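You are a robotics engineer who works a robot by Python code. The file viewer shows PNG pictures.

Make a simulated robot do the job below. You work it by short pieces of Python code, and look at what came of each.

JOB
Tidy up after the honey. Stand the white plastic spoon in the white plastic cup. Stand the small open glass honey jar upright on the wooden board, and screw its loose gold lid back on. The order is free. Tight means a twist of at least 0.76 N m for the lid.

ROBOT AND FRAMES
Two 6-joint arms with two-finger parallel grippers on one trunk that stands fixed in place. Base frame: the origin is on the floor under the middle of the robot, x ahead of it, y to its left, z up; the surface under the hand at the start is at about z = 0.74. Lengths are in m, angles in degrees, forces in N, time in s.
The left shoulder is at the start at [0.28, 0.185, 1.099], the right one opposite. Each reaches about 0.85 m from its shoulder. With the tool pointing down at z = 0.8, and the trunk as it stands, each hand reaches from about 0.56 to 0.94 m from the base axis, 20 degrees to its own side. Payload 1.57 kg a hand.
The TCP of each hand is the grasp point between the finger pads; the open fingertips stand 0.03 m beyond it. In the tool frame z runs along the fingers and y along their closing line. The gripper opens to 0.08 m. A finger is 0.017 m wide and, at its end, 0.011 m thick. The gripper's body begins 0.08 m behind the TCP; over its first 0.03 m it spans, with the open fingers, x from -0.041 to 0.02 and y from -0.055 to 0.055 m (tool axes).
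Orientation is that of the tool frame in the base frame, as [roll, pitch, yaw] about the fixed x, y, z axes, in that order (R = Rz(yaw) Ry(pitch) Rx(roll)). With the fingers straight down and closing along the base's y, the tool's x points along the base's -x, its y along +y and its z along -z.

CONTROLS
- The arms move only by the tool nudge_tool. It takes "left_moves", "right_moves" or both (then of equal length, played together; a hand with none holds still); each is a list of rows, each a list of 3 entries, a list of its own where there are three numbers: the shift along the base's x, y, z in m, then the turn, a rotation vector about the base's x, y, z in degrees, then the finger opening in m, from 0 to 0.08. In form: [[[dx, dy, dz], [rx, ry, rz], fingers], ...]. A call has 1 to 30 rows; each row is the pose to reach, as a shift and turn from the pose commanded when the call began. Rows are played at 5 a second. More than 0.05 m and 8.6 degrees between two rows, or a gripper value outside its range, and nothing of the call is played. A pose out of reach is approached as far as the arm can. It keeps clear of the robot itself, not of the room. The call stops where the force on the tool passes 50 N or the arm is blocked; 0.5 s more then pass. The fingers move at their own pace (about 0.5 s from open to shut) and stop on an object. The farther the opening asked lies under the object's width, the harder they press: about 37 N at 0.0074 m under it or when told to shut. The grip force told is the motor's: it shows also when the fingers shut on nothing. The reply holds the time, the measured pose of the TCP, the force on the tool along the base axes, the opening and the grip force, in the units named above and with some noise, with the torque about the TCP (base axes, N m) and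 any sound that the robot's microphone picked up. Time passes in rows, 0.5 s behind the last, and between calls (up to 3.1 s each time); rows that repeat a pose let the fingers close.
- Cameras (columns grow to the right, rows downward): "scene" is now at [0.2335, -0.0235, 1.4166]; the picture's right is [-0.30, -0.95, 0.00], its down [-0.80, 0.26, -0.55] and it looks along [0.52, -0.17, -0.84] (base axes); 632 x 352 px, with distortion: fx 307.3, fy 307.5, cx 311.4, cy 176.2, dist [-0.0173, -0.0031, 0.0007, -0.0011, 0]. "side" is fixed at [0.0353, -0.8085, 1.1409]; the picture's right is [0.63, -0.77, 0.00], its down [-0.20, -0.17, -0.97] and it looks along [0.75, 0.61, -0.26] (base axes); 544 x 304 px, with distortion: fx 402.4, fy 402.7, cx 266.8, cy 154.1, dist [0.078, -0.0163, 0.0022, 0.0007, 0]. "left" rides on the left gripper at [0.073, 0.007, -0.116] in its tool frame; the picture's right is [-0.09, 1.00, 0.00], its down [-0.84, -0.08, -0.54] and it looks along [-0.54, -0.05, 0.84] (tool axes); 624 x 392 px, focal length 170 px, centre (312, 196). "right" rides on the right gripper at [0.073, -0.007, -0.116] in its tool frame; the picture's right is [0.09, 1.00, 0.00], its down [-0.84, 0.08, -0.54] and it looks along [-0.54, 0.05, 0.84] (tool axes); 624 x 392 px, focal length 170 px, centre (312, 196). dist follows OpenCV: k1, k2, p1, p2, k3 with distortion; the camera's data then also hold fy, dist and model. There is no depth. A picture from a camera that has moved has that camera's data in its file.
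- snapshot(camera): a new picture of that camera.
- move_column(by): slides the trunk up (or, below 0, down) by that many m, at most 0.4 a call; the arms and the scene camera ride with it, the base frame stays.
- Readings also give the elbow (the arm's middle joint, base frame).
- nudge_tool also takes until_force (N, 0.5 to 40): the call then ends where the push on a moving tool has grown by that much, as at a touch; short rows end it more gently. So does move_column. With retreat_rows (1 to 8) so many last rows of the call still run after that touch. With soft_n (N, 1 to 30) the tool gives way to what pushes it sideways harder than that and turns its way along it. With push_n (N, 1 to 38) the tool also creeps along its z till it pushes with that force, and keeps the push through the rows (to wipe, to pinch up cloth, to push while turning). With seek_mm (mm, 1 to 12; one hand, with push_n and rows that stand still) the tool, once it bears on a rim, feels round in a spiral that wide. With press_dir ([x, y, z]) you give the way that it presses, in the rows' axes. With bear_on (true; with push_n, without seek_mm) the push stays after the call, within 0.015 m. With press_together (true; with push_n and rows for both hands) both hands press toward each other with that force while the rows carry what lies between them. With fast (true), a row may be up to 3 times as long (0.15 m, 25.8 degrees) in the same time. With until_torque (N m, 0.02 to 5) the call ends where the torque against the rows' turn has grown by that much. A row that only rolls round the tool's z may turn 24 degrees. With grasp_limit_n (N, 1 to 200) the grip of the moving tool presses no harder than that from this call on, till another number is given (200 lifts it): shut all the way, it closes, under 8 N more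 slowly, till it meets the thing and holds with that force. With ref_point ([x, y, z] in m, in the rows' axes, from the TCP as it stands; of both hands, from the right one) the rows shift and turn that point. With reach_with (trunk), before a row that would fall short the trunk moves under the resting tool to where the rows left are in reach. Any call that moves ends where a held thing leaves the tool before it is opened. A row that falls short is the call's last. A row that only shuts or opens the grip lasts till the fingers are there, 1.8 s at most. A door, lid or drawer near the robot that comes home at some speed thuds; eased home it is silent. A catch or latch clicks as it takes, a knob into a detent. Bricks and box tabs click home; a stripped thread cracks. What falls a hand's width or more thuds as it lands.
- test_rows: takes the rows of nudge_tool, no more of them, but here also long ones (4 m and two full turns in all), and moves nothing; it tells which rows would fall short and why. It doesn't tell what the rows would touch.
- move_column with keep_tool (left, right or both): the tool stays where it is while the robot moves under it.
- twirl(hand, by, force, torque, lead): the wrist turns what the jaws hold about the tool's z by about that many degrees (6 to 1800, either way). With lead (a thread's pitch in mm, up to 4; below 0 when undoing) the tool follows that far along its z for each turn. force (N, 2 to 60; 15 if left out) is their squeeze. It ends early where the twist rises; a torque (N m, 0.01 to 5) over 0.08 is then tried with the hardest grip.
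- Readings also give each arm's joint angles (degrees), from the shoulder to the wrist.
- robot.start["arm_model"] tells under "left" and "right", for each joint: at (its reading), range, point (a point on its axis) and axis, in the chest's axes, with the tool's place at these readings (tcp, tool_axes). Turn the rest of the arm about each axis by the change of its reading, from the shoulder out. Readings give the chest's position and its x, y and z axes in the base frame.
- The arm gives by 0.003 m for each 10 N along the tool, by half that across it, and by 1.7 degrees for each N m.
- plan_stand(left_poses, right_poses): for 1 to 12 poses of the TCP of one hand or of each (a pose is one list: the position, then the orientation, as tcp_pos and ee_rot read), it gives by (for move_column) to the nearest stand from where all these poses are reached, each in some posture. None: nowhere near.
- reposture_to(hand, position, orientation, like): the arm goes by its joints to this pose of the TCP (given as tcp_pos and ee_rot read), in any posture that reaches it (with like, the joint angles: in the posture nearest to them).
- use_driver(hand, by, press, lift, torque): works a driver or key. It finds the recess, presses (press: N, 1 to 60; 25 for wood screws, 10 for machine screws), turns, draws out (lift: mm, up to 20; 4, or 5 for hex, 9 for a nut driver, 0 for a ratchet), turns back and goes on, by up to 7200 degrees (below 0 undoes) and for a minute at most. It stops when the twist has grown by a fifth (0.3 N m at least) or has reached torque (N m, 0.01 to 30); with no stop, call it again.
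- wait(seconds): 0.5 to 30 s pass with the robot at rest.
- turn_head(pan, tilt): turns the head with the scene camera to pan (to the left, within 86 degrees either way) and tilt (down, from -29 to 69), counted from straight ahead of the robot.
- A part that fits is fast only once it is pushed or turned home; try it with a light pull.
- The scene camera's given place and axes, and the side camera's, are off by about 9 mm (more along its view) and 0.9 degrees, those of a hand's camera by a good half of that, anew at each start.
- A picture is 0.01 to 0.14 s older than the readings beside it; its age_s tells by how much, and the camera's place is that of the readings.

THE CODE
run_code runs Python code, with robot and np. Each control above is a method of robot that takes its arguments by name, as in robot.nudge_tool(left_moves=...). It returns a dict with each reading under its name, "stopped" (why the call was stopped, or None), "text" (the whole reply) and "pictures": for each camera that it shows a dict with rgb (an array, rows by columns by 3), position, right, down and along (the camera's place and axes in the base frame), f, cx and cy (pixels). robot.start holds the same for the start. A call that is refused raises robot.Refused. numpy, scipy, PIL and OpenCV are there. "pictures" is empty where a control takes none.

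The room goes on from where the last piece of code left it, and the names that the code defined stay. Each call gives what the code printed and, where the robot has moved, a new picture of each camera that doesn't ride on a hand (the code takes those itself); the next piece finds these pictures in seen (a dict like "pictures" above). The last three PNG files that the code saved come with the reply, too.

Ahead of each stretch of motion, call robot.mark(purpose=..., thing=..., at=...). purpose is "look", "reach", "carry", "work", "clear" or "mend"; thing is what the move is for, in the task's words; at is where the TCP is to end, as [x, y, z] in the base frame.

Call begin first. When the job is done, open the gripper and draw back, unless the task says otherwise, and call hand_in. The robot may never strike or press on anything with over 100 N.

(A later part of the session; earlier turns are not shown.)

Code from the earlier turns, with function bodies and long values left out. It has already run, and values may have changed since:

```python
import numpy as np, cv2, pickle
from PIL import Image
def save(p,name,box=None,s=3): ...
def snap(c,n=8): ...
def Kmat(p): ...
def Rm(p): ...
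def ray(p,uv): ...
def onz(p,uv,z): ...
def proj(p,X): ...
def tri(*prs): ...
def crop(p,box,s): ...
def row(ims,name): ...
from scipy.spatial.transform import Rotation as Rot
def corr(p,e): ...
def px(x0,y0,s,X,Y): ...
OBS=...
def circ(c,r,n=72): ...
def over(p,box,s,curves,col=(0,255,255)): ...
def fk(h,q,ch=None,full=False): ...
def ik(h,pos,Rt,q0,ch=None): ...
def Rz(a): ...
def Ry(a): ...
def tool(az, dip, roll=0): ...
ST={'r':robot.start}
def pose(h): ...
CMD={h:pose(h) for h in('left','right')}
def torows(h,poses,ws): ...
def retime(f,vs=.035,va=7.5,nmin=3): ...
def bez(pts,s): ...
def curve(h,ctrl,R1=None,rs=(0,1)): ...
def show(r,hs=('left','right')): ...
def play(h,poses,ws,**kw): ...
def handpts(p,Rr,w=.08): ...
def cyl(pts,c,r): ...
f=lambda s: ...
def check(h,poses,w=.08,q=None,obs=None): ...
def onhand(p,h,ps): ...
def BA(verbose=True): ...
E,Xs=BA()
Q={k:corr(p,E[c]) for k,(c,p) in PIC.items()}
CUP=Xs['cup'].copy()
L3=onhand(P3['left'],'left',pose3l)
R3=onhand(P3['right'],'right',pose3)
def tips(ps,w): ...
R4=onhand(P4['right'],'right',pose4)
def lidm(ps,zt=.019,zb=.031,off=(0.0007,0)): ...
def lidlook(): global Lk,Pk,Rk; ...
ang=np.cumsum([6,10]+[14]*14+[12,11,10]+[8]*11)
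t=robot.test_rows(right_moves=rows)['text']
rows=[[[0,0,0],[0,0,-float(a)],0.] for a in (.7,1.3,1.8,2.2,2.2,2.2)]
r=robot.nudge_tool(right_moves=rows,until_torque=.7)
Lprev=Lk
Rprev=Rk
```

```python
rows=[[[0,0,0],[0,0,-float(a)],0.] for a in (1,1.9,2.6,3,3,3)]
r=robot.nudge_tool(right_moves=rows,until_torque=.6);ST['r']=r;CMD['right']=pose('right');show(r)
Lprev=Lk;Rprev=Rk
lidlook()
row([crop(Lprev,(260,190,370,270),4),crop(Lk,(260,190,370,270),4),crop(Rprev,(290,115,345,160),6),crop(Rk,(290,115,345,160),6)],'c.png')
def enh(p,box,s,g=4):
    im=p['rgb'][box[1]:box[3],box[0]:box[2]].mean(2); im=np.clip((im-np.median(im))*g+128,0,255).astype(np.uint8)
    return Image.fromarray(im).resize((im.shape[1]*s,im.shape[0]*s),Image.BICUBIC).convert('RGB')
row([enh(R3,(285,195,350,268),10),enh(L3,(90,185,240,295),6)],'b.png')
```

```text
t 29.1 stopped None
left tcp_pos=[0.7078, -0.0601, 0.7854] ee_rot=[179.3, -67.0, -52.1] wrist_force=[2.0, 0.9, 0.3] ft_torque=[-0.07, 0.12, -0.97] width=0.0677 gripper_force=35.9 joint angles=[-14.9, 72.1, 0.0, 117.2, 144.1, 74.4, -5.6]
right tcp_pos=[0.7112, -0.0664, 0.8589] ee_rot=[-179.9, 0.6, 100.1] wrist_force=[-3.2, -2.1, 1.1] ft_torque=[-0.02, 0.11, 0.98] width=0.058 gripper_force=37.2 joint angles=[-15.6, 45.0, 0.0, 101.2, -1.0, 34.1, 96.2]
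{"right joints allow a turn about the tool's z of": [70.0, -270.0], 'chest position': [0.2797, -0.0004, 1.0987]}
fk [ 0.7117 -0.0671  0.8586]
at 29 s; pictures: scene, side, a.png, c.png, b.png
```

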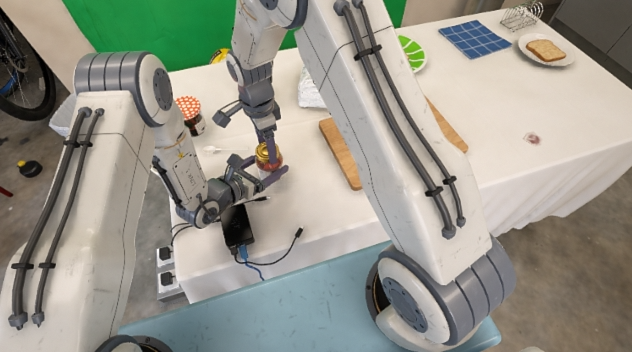

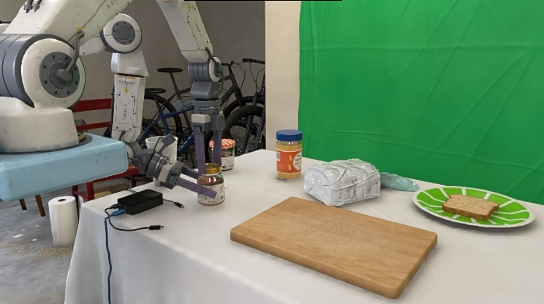

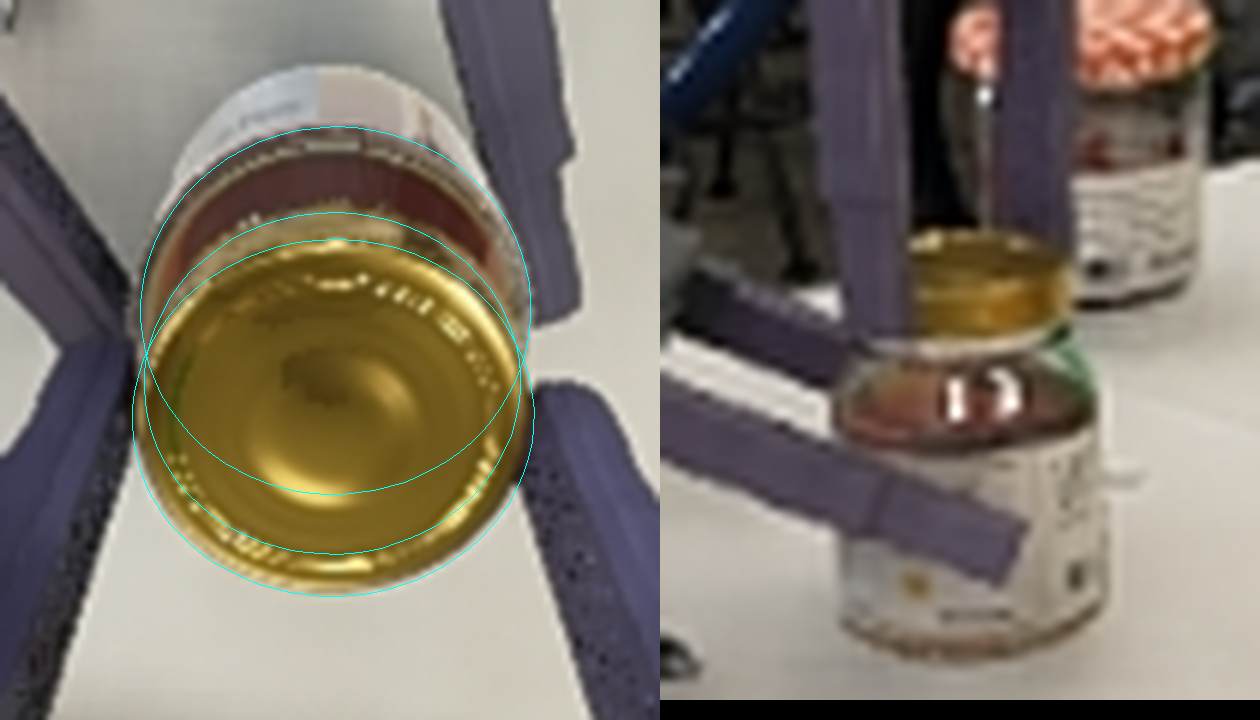

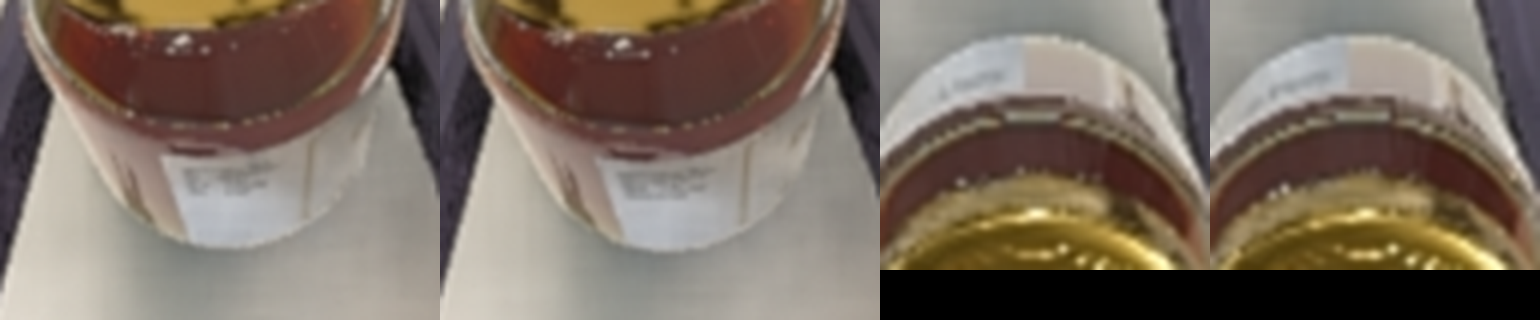

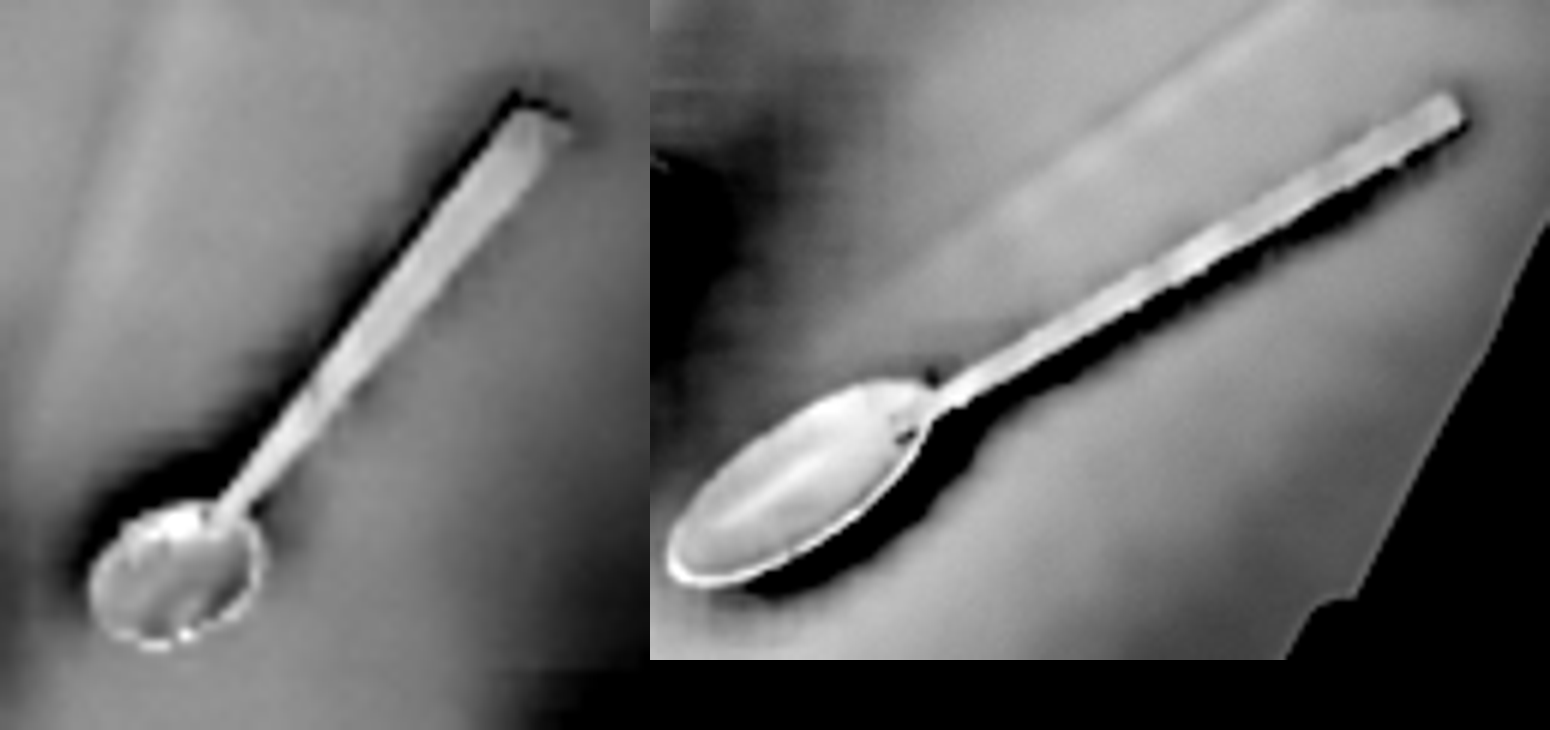

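```python
robot.mark(purpose='clear',thing='honey jar',at=CMD['left'][0].tolist())
r=play('left',[CMD['left']],.08)
CMD['right']=pose('right')
R3c=corr(R3,E['right']);L3c=corr(L3,E['left']);R4c=corr(R4,E['right'])
print('end',tri((R3c,px(285,195,10,545,115)),(L3c,px(90,185,6,803,103))))
print('end',tri((R3c,px(285,195,10,545,115)),(L3c,px(90,185,6,803,103)),(R4c,px(250,130,9,886,917)),(Q['S0'],px(195,135,20,1060,268))))
print('neck',tri((R3c,px(285,195,10,225,517)),(L3c,px(90,185,6,287,403)),(Q['S0'],px(195,135,20,410,285))))
print('tip',tri((R3c,px(285,195,10,128,637)),(L3c,px(90,185,6,25,575)),(Q['S0'],px(195,135,20,138,300))))
print('mark2',tri((R3c,px(200,110,4,629,646)),(Q['S0'],OBS['mark2']['S0']),(Q['R0'],OBS['mark2']['R0'])))
print('markend',tri((R3c,px(200,110,4,85,94)),(L3c,px(150,40,5,228,462))))
```

```text
t 30.2 stopped None
left tcp_pos=[0.7079, -0.0599, 0.7851] ee_rot=[179.4, -67.0, -50.7] wrist_force=[0.3, -0.1, -0.4] ft_torque=[-0.05, 0.07, 0.01] width=0.0799 gripper_force=0.1 joint angles=[-15.7, 72.1, 0.0, 117.7, 146.3, 75.1, -5.7]
right tcp_pos=[0.7117, -0.0659, 0.8587] ee_rot=[-179.7, 0.5, 98.4] wrist_force=[-2.3, 0.3, 0.5] ft_torque=[0.09, 0.14, 0.02] width=0.058 gripper_force=36.9 joint angles=[-15.5, 45.1, 0.0, 101.0, -0.6, 34.2, 97.6]
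{"left joints allow a turn about the tool's z of": [160.0, -170.0], 'chest position': [0.2798, -0.0003, 1.0986]}
end (array([ 0.8134, -0.0222,  0.7432]), [0.0002, 0.0002])
end (array([ 0.8134, -0.0223,  0.7429]), [0.0005, 0.0002, 0.0009, 0.0004])
neck (array([0.8365, 0.066 , 0.746 ]), [0.0013, 0.0014, 0.0002])
tip (array([0.8452, 0.1032, 0.745 ]), [0.0004, 0.0014, 0.0012])
mark2 (array([0.7267, 0.1145, 0.7415]), [0.0004, 0.0006, 0.0003])
markend (array([ 0.9742, -0.08  ,  0.7411]), [0.0007, 0.0007])
at 30 s; pictures: scene, side
```

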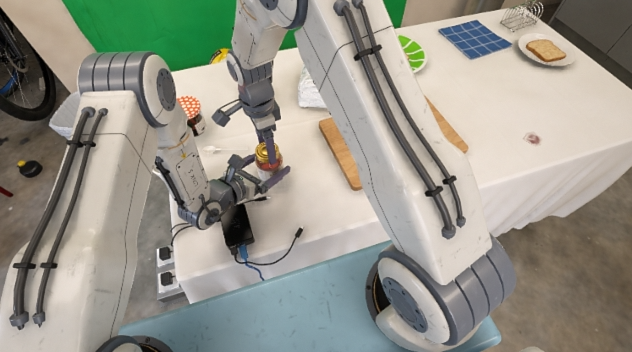

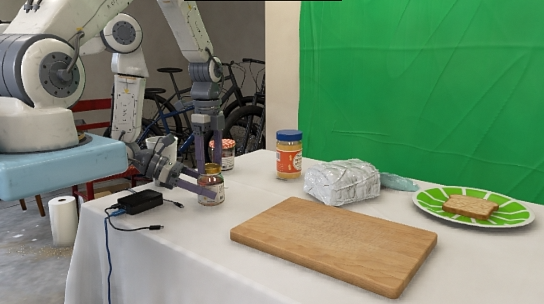

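```python
p0,R0=CMD['right']
Rb=tool(-81.6-12,90)
dst=np.array([.715,-.41,.888])
f=curve('right',[p0+[.012,-.014,.06],p0+[.04,-.03,.075],p0+[.05,-.08,.07],[.73,-.34,.935],dst+[0,0,.05],dst],Rb,(.3,.9))
for s in np.linspace(0,.6,13):
    d=f(s)[0]-p0;print(round(s,2),'along %.3f lateral %.3f up %.3f y %.3f'%(d@[.643,-.766,0],d@[.766,.643,0],d[2],f(s)[0][1]))
poses,ss=retime(f,.032)
robot.mark(purpose='carry',thing='honey jar',at=[.715,-.41,.879])
r=play('right',poses,0.)
```

```text
0.0 along 0.000 lateral 0.000 up 0.000 y -0.066
0.05 along 0.006 lateral 0.000 up 0.016 y -0.070
0.1 along 0.013 lateral 0.001 up 0.030 y -0.075
0.15 along 0.021 lateral 0.001 up 0.041 y -0.082
0.2 along 0.031 lateral -0.001 up 0.049 y -0.090
0.25 along 0.042 lateral -0.005 up 0.056 y -0.101
0.3 along 0.055 lateral -0.011 up 0.061 y -0.115
0.35 along 0.069 lateral -0.020 up 0.065 y -0.132
0.4 along 0.086 lateral -0.031 up 0.067 y -0.152
0.45 along 0.104 lateral -0.046 up 0.069 y -0.175
0.5 along 0.123 lateral -0.063 up 0.071 y -0.201
0.55 along 0.144 lateral -0.083 up 0.072 y -0.229
0.6 along 0.164 lateral -0.104 up 0.072 y -0.258
t 33.7 stopped None
left tcp_pos=[0.7063, -0.0602, 0.7841] ee_rot=[179.4, -67.0, -50.7] wrist_force=[-0.1, 0.1, 0.7] ft_torque=[0.02, 0.0, 0.0] width=0.0799 gripper_force=0.1 joint angles=[-15.7, 72.2, 0.0, 117.7, 146.3, 75.1, -5.7]
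right tcp_pos=[0.7175, -0.4132, 0.886] ee_rot=[179.5, -0.2, 86.2] wrist_force=[-0.1, 0.3, -3.9] ft_torque=[-0.02, -0.05, 0.01] width=0.058 gripper_force=37.3 joint angles=[27.7, 46.8, 0.0, 89.5, 0.5, 43.3, 65.7]
{"right joints allow a turn about the tool's z of": [100.0, -230.0], 'chest position': [0.2799, -0.0005, 1.0986]}
at 34 s; pictures: scene, side
```

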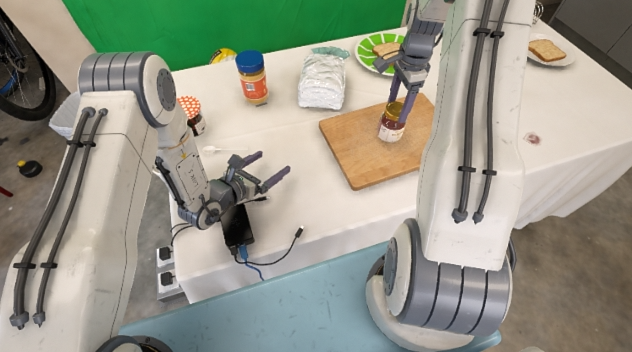

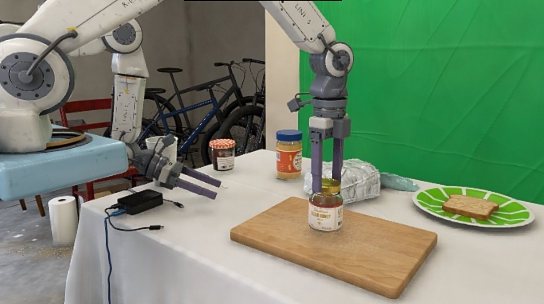

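```python
p0,R0=CMD['right']
poses=[(p0+[0,0,-d],R0) for d in (.003,.005,.007,.0085,.010,.0115,.013,.0145)]
r=play('right',poses,0.,until_force=4)
```

```text
t 35.4 stopped stopped in row 6 (right hand): the force on the tool changed by as much as was asked; the commanded pose now lies on the row's line, as far along as the tool got
left tcp_pos=[0.7063, -0.0602, 0.784] ee_rot=[179.4, -67.0, -50.7] wrist_force=[-1.0, 0.3, 0.1] ft_torque=[0.0, 0.0, 0.0] width=0.0799 gripper_force=0.1 joint angles=[-15.7, 72.2, 0.0, 117.7, 146.3, 75.1, -5.7]
right tcp_pos=[0.7147, -0.4118, 0.8816] ee_rot=[179.6, -0.2, 86.8] wrist_force=[-0.3, -0.1, -3.8] ft_torque=[0.0, 0.01, -0.03] width=0.058 gripper_force=36.3 joint angles=[27.7, 47.3, 0.0, 89.9, 0.5, 42.5, 65.2]
{"right joints allow a turn about the tool's z of": [100.0, -230.0], 'chest position': [0.2799, -0.0005, 1.0985], 'stopped in row 6 (right hand)': "the force on the tool changed by as much as was asked; the commanded pose now lies on the row's line, as far along as the tool got"}
at 35 s; pictures: scene, side
```

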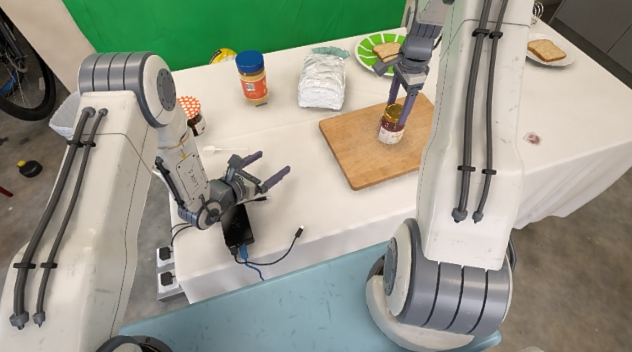

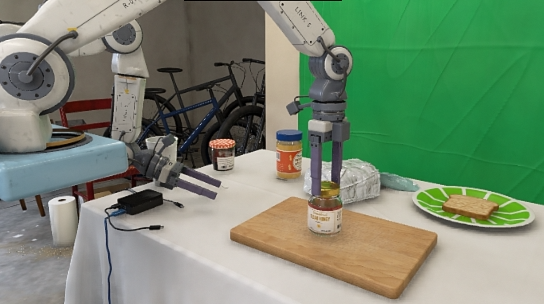

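```python
p0,R0=CMD['right']
r=play('right',[(p0+[0,0,-d],R0) for d in (.002,.0032)],0.)
if r['right_wrist_force'][2]>-2:
    p0,R0=CMD['right']
    end=np.array([.63,-.40,1.03])
    poses,ss=retime(curve('right',[p0+[0,0,.09],end]),.035)
    robot.mark(purpose='clear',thing='honey jar',at=end.tolist())
    r=play('right',[(p0,R0)]+poses,.08)
```

```text
t 35.9 stopped None
left tcp_pos=[0.7061, -0.06, 0.7843] ee_rot=[179.4, -67.0, -50.7] wrist_force=[0.3, 1.1, 0.8] ft_torque=[0.02, 0.01, 0.03] width=0.0799 gripper_force=0.0 joint angles=[-15.7, 72.2, 0.0, 117.7, 146.3, 75.1, -5.7]
right tcp_pos=[0.7151, -0.412, 0.8815] ee_rot=[179.6, -0.2, 86.8] wrist_force=[0.2, 0.7, 1.7] ft_torque=[0.03, 0.08, -0.01] width=0.058 gripper_force=37.0 joint angles=[27.7, 47.5, 0.0, 89.6, 0.6, 42.6, 65.2]
{"right joints allow a turn about the tool's z of": [100.0, -230.0], 'chest position': [0.2797, -0.0003, 1.0988]}
t 38.8 stopped None
left tcp_pos=[0.7061, -0.0601, 0.7842] ee_rot=[179.4, -67.0, -50.7] wrist_force=[0.1, 0.3, -0.6] ft_torque=[-0.02, -0.02, -0.03] width=0.0799 gripper_force=0.1 joint angles=[-15.7, 72.2, 0.0, 117.7, 146.3, 75.1, -5.7]
right tcp_pos=[0.6317, -0.4019, 1.0299] ee_rot=[179.6, -0.2, 86.8] wrist_force=[-0.3, 0.4, -0.2] ft_torque=[0.01, -0.01, -0.02] width=0.0801 gripper_force=0.1 joint angles=[31.8, 21.3, 0.0, 103.6, 0.5, 54.8, 61.2]
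{"right joints allow a turn about the tool's z of": [110.0, -230.0], 'chest position': [0.2798, -0.0004, 1.0986]}
at 39 s; pictures: scene, side
```

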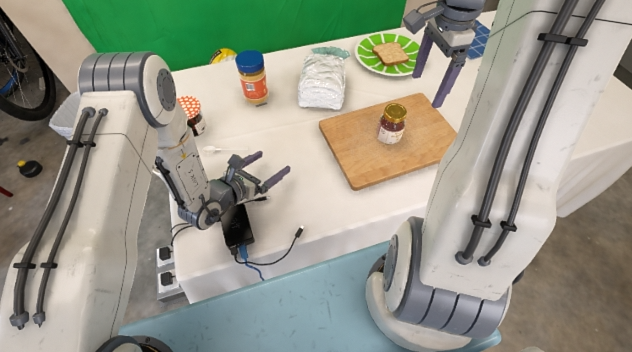

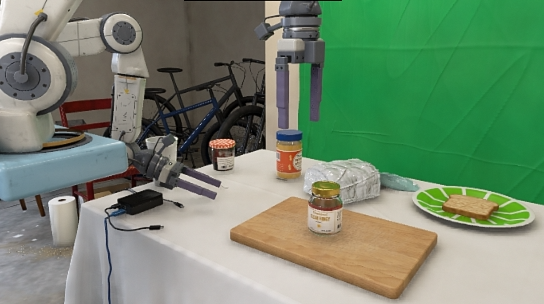

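```python
JAR=np.array([.715,-.412,.862])
SE=np.array([.8134,-.0222,.743]);STp=np.array([.8452,.1032,.745])
u=(STp-SE)*[1,1,0];u/=np.linalg.norm(u);azs=np.degrees(np.arctan2(u[1],u[0]));print(azs)
RP=tool(azs-180,100,180)
tipP=SE+.016*u;tipP[2]=.7428
gS=tipP-.03*RP[:,2]
preS=gS+[0,0,.025]
print(gS,RP)
p0=CMD['left'][0]
poses,ss=retime(curve('left',[p0+[.02,0,.04],preS+[-.01,-.005,.03],preS],RP,(0.03,.95)),.03,6.5)
q=check('left',poses,.06)
print(robot.test_rows(left_moves=torows('left',poses+[(gS,RP)],.04))['text'])
for az in(-104,-90,-75,-60):
    Rr=tool(az,35,180);d=np.array([np.cos(np.radians(az)),np.sin(np.radians(az)),0])
    for z in (.85,1.01):
        print(az,z,ik('left',np.array([*CUP[:2],z])+.02*d-.03*Rr[:,2],Rr,[10,50,0,100,100,80,0]))
Ls=corr(onhand(snap('left',8),'left',pose('left')),E['left'])
crop(Ls,(80,170,260,310),7).save('a.png')
```

```text
75.77040817878661
[ 0.8161 -0.0117  0.7723] [[-0.2421 -0.9693  0.0427]
 [-0.9546  0.2458  0.1683]
 [-0.1736 -0.     -0.9848]]
[ 0.7097 -0.0589  0.7916] [-16  70   0 119 147  73  -6] e0.00 cup 0.040 jar 0.268 zmin 0.771
[ 0.7145 -0.0579  0.7973] [-15  66   0 119 144  65  -6] e0.00 cup 0.032 jar 0.270 zmin 0.773
[ 0.7208 -0.056   0.8028] [-15  62   0 118 141  56  -6] e0.00 cup 0.026 jar 0.274 zmin 0.776
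[ 0.7279 -0.0535  0.8074] [-15  59   0 116 136  48  -4] e0.00 cup 0.023 jar 0.278 zmin 0.777
[ 0.7357 -0.0504  0.8112] [-15  57   0 113 130  39   0] e0.00 cup 0.024 jar 0.284 zmin 0.779
[ 0.744  -0.0469  0.8141] [-15  56   0 110 121  32   6] e0.00 cup 0.035 jar 0.291 zmin 0.780
[ 0.7526 -0.0431  0.8162] [-16  55   0 106 108  25  17] e0.00 cup 0.051 jar 0.299 zmin 0.780
[ 0.7614 -0.039   0.8176] [-16  54   0 101  88  21  34] e0.00 cup 0.060 jar 0.307 zmin 0.781
[ 0.7701 -0.0349  0.8181] [-17  55   0  96  63  20  56] e0.00 cup 0.067 jar 0.316 zmin 0.781
[ 0.7787 -0.0307  0.8178] [-18  56   0  91  40  22  76] e0.00 cup 0.075 jar 0.314 zmin 0.780
[ 0.7868 -0.0267  0.8168] [-19  58   0  85  23  26  90] e0.00 cup 0.075 jar 0.307 zmin 0.780
[ 0.7943 -0.0229  0.8149] [-20  60   0  80  11  32  98] e0.00 cup 0.074 jar 0.299 zmin 0.779
[ 0.801  -0.0195  0.8124] [-21  62   0  74   3  38 103] e0.00 cup 0.075 jar 0.290 zmin 0.778
[ 0.8068 -0.0165  0.809 ] [-22  65   0  68  -4  44 106] e0.00 cup 0.077 jar 0.279 zmin 0.776
[ 0.8113 -0.0142  0.8052] [-23  68   0  62  -9  50 107] e0.00 cup 0.081 jar 0.269 zmin 0.773
[ 0.8136 -0.013   0.8023] [-24  70   0  57 -11  54 107] e0.00 cup 0.084 jar 0.262 zmin 0.771
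[ 0.8161 -0.0117  0.7973] [-24  72   0  55 -12  55 107] e0.00 cup 0.084 jar 0.261 zmin 0.766
every row is in reach
-104 0.85 (array([17.0524, 64.144 ,  0.    , 79.5696, 45.8943, 77.7467, 31.262 ]), 9.213619790868918e-12)
-104 1.01 (array([17.0519, 45.3804,  0.    , 81.856 , 44.566 , 89.391 , 43.0152]), 2.735565830305495e-14)
-90 0.85 (array([19.3375, 59.354 ,  0.    , 92.2525, 56.5058, 67.9405, 28.9644]), 2.98146681883515e-14)
-90 1.01 (array([19.3374, 39.1383,  0.    , 94.3969, 52.0506, 78.5563, 44.2691]), 8.842858149132397e-13)
-75 0.85 (array([ 20.7091,  55.0241,   0.    , 105.0115,  71.5128,  59.2506,
        23.2935]), 2.245693918348618e-12)
-75 1.01 (array([ 20.71  ,  32.7123,   0.    , 107.1271,  62.0587,  67.3084,
        44.081 ]), 2.749355046744288e-14)
-60 0.85 (array([ 20.4718,  51.69  ,   0.    , 116.7165,  91.2405,  53.9037,
        14.2045]), 5.89295878224969e-14)
-60 1.01 (array([ 20.4744,  26.6569,   0.    , 118.9013,  75.25  ,  56.6538,
        41.8968]), 3.002711051133382e-14)
at 39 s; pictures: scene, side, a.png
```

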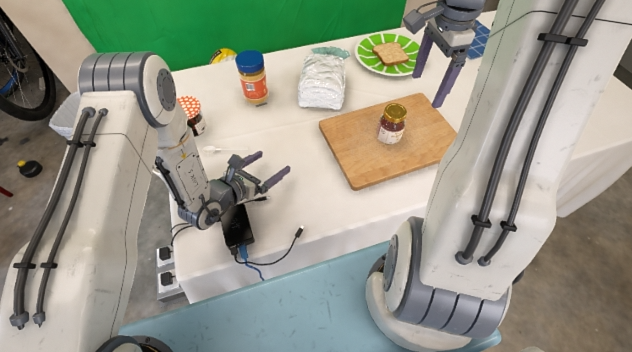

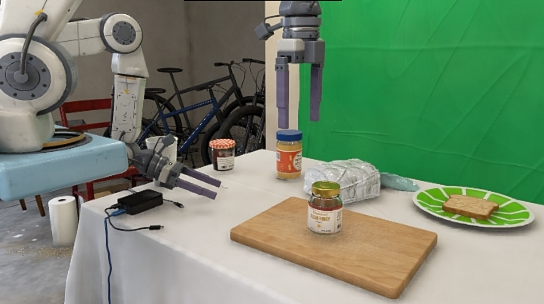

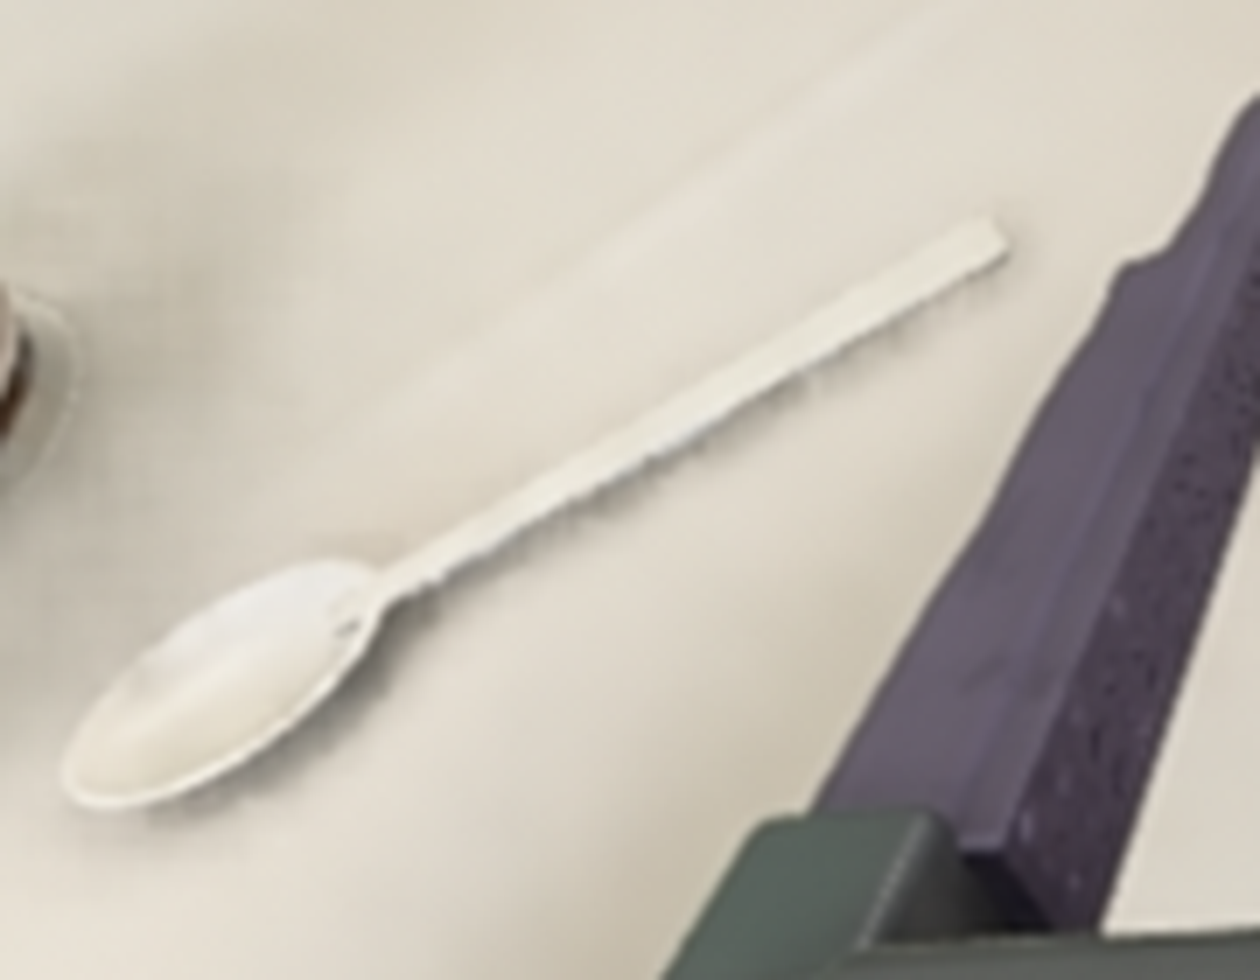

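```python
RP=tool(azs-180,99,180)
tipP=SE+.018*u;tipP[2]=.7425
gS=tipP-.03*RP[:,2];preS=gS+[0,0,.018]
p0=CMD['left'][0]
poses,ss=retime(curve('left',[p0+[.015,-.03,.075],preS+[-.01,-.01,.065],preS],RP,(0.08,.93)),.028,6.5)
check('left',poses,.07)
cl=min(cyl(handpts(p,Rr),CUP,.046) for p,Rr in poses)
t=robot.test_rows(left_moves=torows('left',poses,.04))['text'];print(cl,t)
assert cl>.034 and 'every row is in reach' in t
robot.mark(purpose='reach',thing='white plastic spoon',at=gS.tolist())
ws=np.interp(np.arange(len(poses)),[0,10],[.075,.028])
r=play('left',poses,list(ws))
def spoonlook(box=(232,130,392,300)):
    global Ls
    Ls=corr(onhand(snap('left',8),'left',pose('left')),E['left'])
    row([over(Ls,box,5,[np.array([SE,STp])]+tips(pose('left'),ST['r']['left_width'])),enh(Ls,box,5,3)],'a.png')
    print('fk',fk('left',ST['r']['left_joint angles'])[0],'cmd',CMD['left'][0])
    crop(snap('side',6),(170,140,290,210),9).save('b.png')
spoonlook()
```

```text
[ 0.7094 -0.0632  0.7975] [-17  70   0 119 148  75  -5] e0.00 cup 0.045 jar 0.260 zmin 0.778
[ 0.7148 -0.066   0.81  ] [-17  65   0 120 146  67  -5] e0.00 cup 0.041 jar 0.258 zmin 0.788
[ 0.7208 -0.0666  0.8192] [-17  61   0 119 143  58  -4] e0.00 cup 0.036 jar 0.259 zmin 0.793
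[ 0.7278 -0.0657  0.8267] [-16  57   0 117 138  49  -2] e0.00 cup 0.034 jar 0.263 zmin 0.797
[ 0.7354 -0.0634  0.8325] [-17  54   0 114 131  40   2] e0.00 cup 0.040 jar 0.268 zmin 0.800
[ 0.7437 -0.0599  0.8368] [-17  52   0 111 121  32   9] e0.00 cup 0.054 jar 0.275 zmin 0.802
[ 0.7523 -0.0556  0.8394] [-17  52   0 107 106  25  21] e0.00 cup 0.071 jar 0.284 zmin 0.803
[ 0.7611 -0.0506  0.8405] [-17  52   0 102  85  21  39] e0.00 cup 0.079 jar 0.294 zmin 0.803
[ 0.77   -0.0451  0.84  ] [-18  52   0  97  60  21  61] e0.00 cup 0.084 jar 0.304 zmin 0.802
[ 0.7786 -0.0393  0.8381] [-18  54   0  91  38  24  79] e0.00 cup 0.089 jar 0.315 zmin 0.800
[ 0.7868 -0.0335  0.8347] [-19  56   0  85  22  28  91] e0.00 cup 0.084 jar 0.307 zmin 0.797
[ 0.7944 -0.0278  0.8298] [-20  58   0  79  11  34  99] e0.00 cup 0.080 jar 0.300 zmin 0.793
[ 0.8013 -0.0224  0.8235] [-21  61   0  73   3  40 103] e0.00 cup 0.079 jar 0.291 zmin 0.789
[ 0.8072 -0.0176  0.8158] [-22  65   0  67  -4  46 105] e0.00 cup 0.079 jar 0.280 zmin 0.783
[ 0.8117 -0.0138  0.8074] [-23  68   0  60  -9  52 106] e0.00 cup 0.081 jar 0.269 zmin 0.776
[ 0.8149 -0.011   0.7984] [-24  71   0  57 -11  54 106] e0.00 cup 0.081 jar 0.264 zmin 0.767
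[ 0.8167 -0.0093  0.7901] [-23  72   0  56 -11  54 106] e0.00 cup 0.080 jar 0.265 zmin 0.759
0.0337019427597898 every row is in reach
Traceback (most recent call last):
  File "code28", line 10, in <module>
    assert cl>.034 and 'every row is in reach' in t
           ^^^^^^^^^^^^^^^^^^^^^^^^^^^^^^^^^^^^^^^^
AssertionError
at 39 s; pictures: scene, side
```

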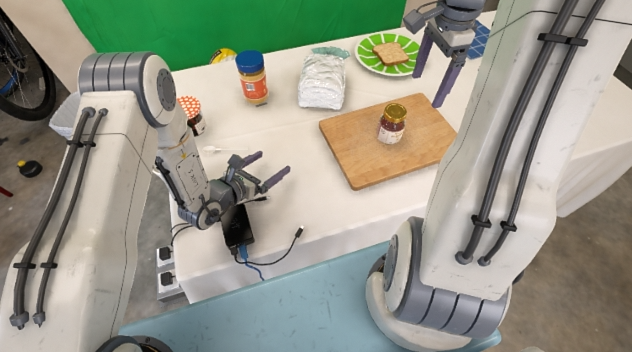

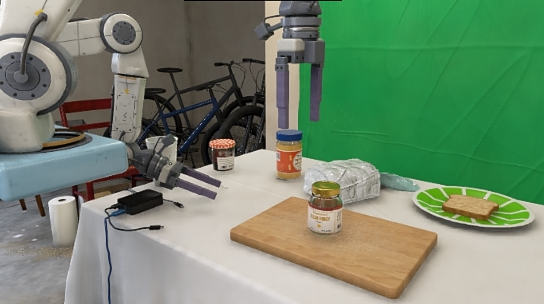

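```python
robot.mark(purpose='reach',thing='white plastic spoon',at=gS.tolist())
ws=np.interp(np.arange(len(poses)),[0,10],[.075,.028])
r=play('left',poses,list(ws))
def spoonlook(box=(232,130,392,300)):
    global Ls
    Ls=corr(onhand(snap('left',8),'left',pose('left')),E['left'])
    row([over(Ls,box,5,[np.array([SE,STp])]+tips(pose('left'),ST['r']['left_width'])),enh(Ls,box,5,3)],'a.png')
    print('fk',fk('left',ST['r']['left_joint angles'])[0],'cmd',CMD['left'][0])
    crop(snap('side',6),(170,140,290,210),9).save('b.png')
spoonlook()
print(np.degrees(Rot.from_matrix(pose('left')[1]@RP.T).as_rotvec()))
```

```text
t 42.7 stopped None
left tcp_pos=[0.8166, -0.0074, 0.7909] ee_rot=[179.0, 9.2, -104.5] wrist_force=[-0.5, 0.0, 0.7] ft_torque=[0.0, -0.01, -0.02] width=0.0278 gripper_force=0.0 joint angles=[-23.3, 73.4, 0.0, 53.6, -10.7, 55.9, 105.1]
right tcp_pos=[0.6318, -0.4019, 1.0297] ee_rot=[179.6, -0.2, 86.8] wrist_force=[0.3, -0.1, 0.3] ft_torque=[0.0, 0.0, 0.01] width=0.0801 gripper_force=0.1 joint angles=[31.8, 21.4, 0.0, 103.6, 0.5, 54.8, 61.2]
{"left joints allow a turn about the tool's z of": [270.0, -60.0], 'chest position': [0.2798, -0.0004, 1.0987]}
fk [ 0.8166 -0.0089  0.7895] cmd [ 0.8167 -0.0093  0.7901]
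[ 0.4387  0.9069 -0.1122]
at 43 s; pictures: scene, side, a.png, b.png
```

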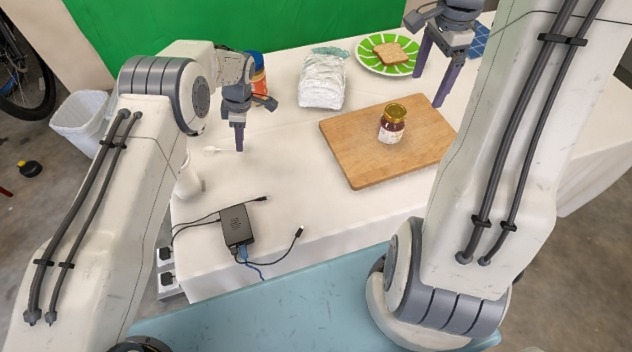

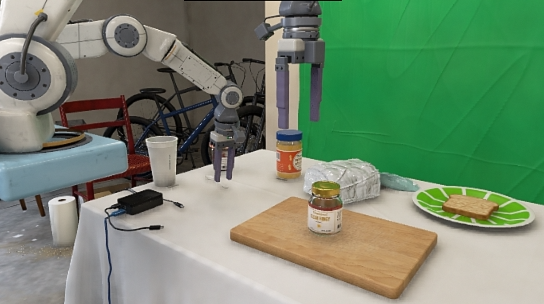

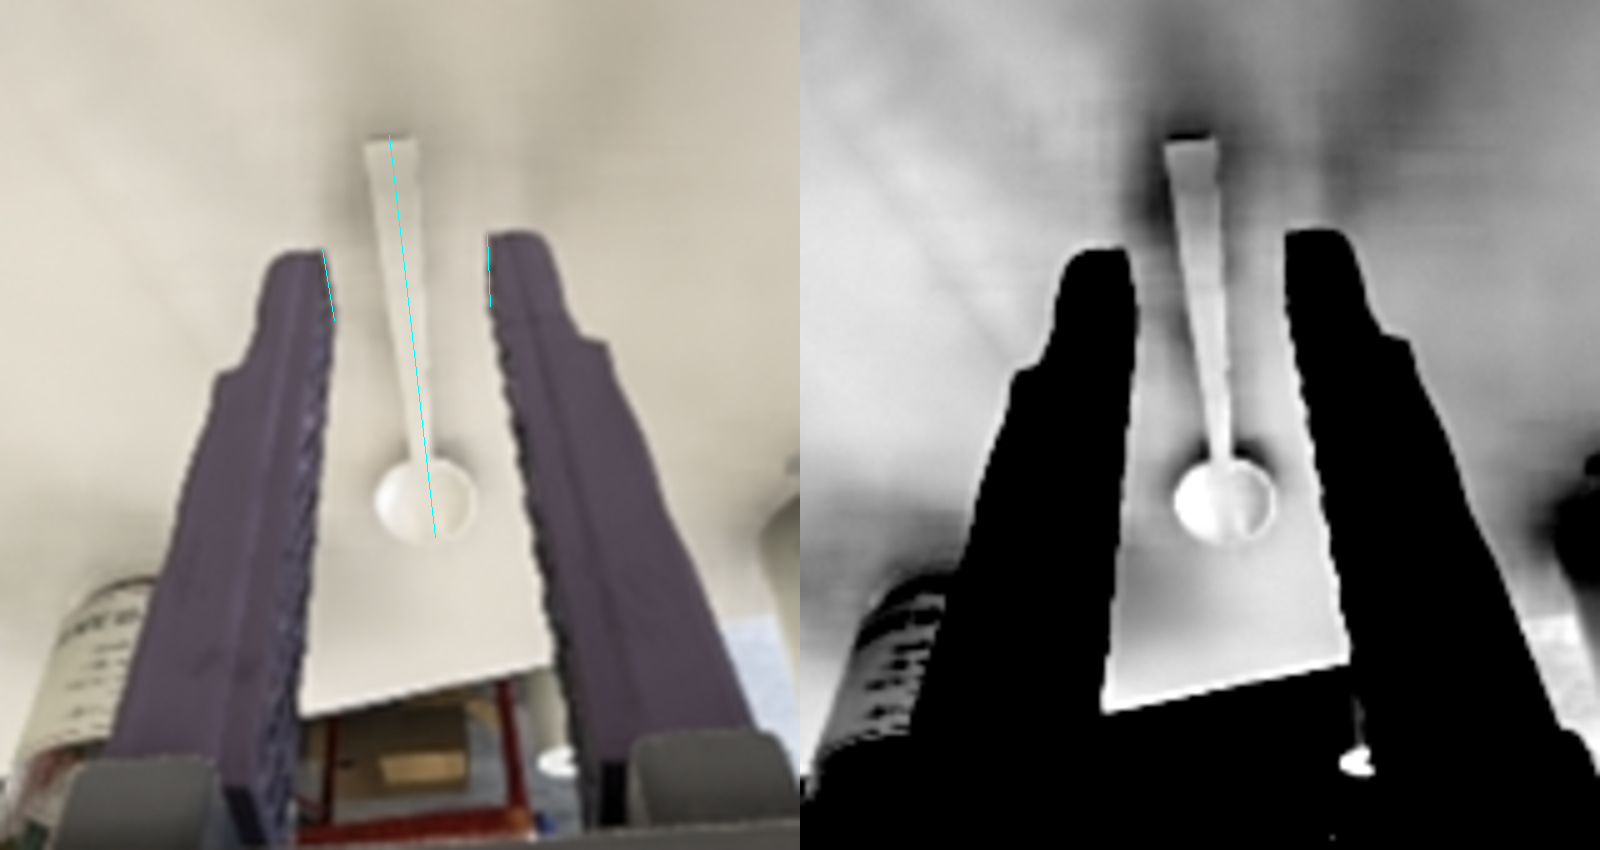

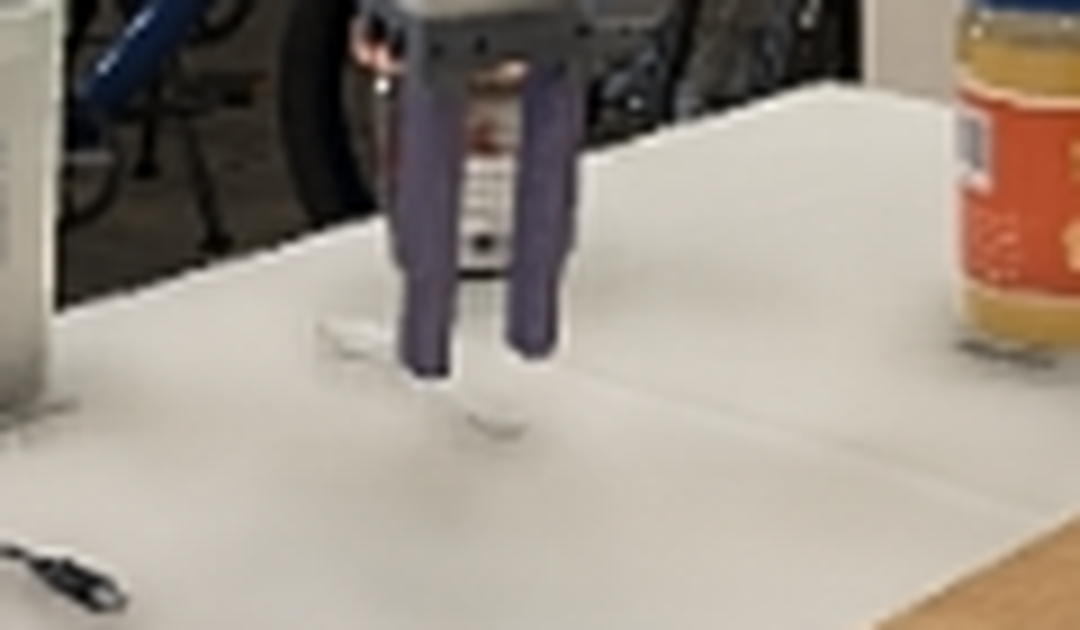

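```python
CMD['left']=(CMD['left'][0],pose('left')[1])
p0=CMD['left'][0]
RP=tool(azs-180.5,99,180)
ds=(.006,.011,.014,.016,.017,.018,.019,.020,.021,.022)
poses=[(p0+[.0004,-.0005,-d],RP) for d in ds]
r=play('left',poses,.021,until_force=2.5)
spoonlook()
```

```text
t 45.1 stopped stopped in row 9 (left hand): the force on the tool changed by as much as was asked; the commanded pose now lies on the row's line, as far along as the tool got
left tcp_pos=[0.8166, -0.0112, 0.7709] ee_rot=[179.9, 9.1, -104.9] wrist_force=[0.0, 0.5, 0.6] ft_torque=[0.0, 0.02, -0.01] width=0.0208 gripper_force=0.1 joint angles=[-23.5, 75.2, 0.0, 53.8, -11.2, 53.0, 105.5]
right tcp_pos=[0.6319, -0.4018, 1.0295] ee_rot=[179.6, -0.2, 86.8] wrist_force=[0.1, -0.2, 0.6] ft_torque=[0.01, 0.01, 0.0] width=0.0801 gripper_force=0.0 joint angles=[31.8, 21.4, 0.0, 103.6, 0.5, 54.8, 61.2]
{"left joints allow a turn about the tool's z of": [270.0, -60.0], 'chest position': [0.2798, -0.0004, 1.0986], 'stopped in row 9 (left hand)': "the force on the tool changed by as much as was asked; the commanded pose now lies on the row's line, as far along as the tool got"}
fk [ 0.8162 -0.0106  0.7704] cmd [ 0.8166 -0.0112  0.7709]
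at 45 s; pictures: scene, side, a.png, b.png
```

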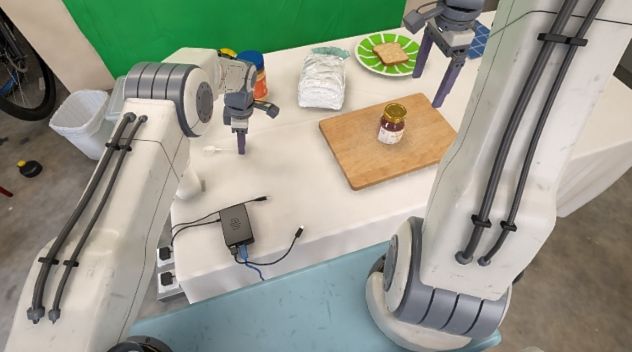

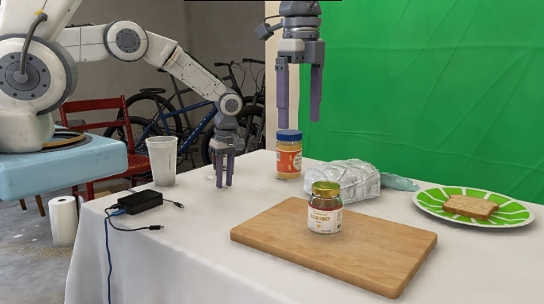

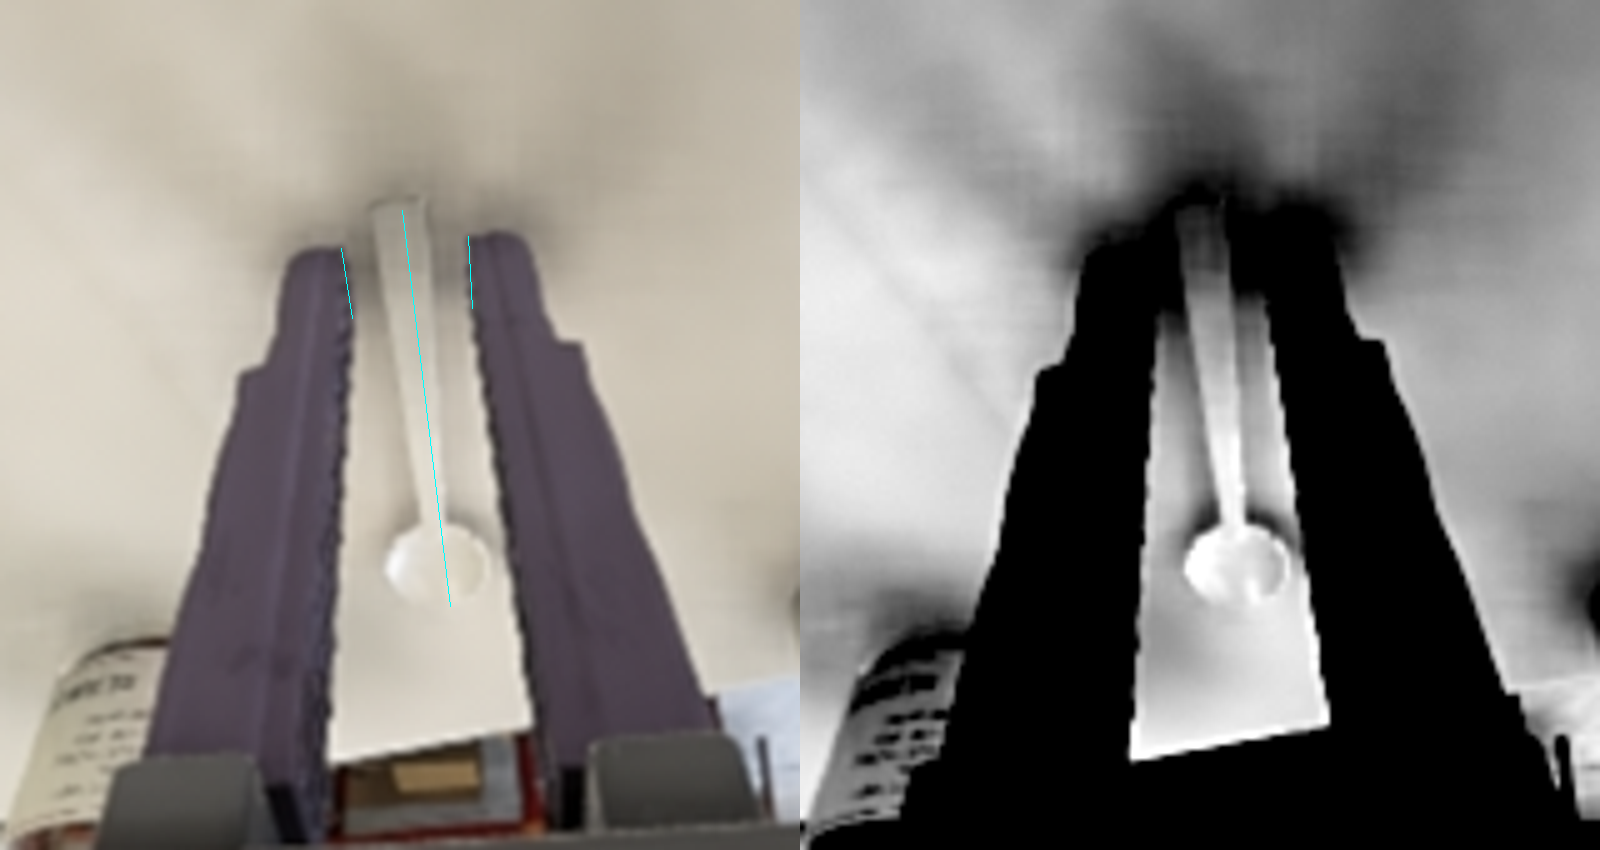

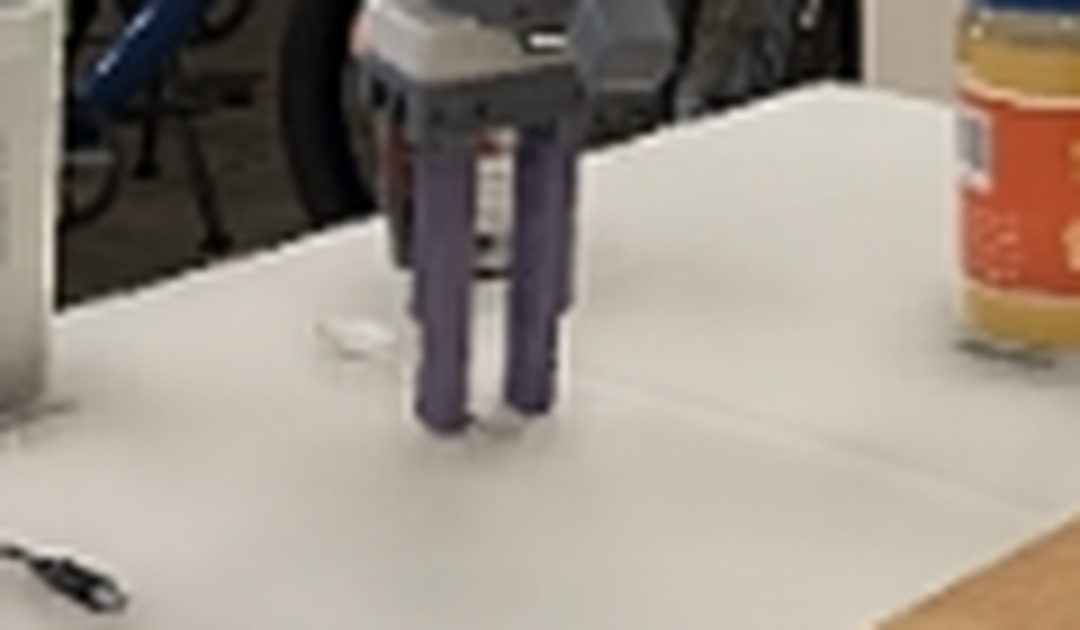

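```python
r=play('left',[CMD['left']],0.,grasp_limit_n=15)
spoonlook()
```

```text
t 46.0 stopped None
left tcp_pos=[0.8169, -0.0113, 0.7709] ee_rot=[179.9, 9.1, -104.9] wrist_force=[-0.2, 0.4, -0.1] ft_torque=[-0.04, 0.01, 0.02] width=0.0088 gripper_force=19.4 joint angles=[-23.5, 75.2, 0.0, 53.6, -11.2, 53.1, 105.5]
right tcp_pos=[0.6319, -0.4019, 1.0296] ee_rot=[179.6, -0.2, 86.8] wrist_force=[0.2, 0.1, -0.4] ft_torque=[0.01, 0.0, 0.02] width=0.0801 gripper_force=0.0 joint angles=[31.8, 21.4, 0.0, 103.6, 0.5, 54.8, 61.2]
{"left joints allow a turn about the tool's z of": [270.0, -60.0], 'chest position': [0.2798, -0.0004, 1.0986]}
fk [ 0.817  -0.0109  0.7713] cmd [ 0.8166 -0.0112  0.7709]
at 46 s; pictures: scene, side, a.png, b.png
```

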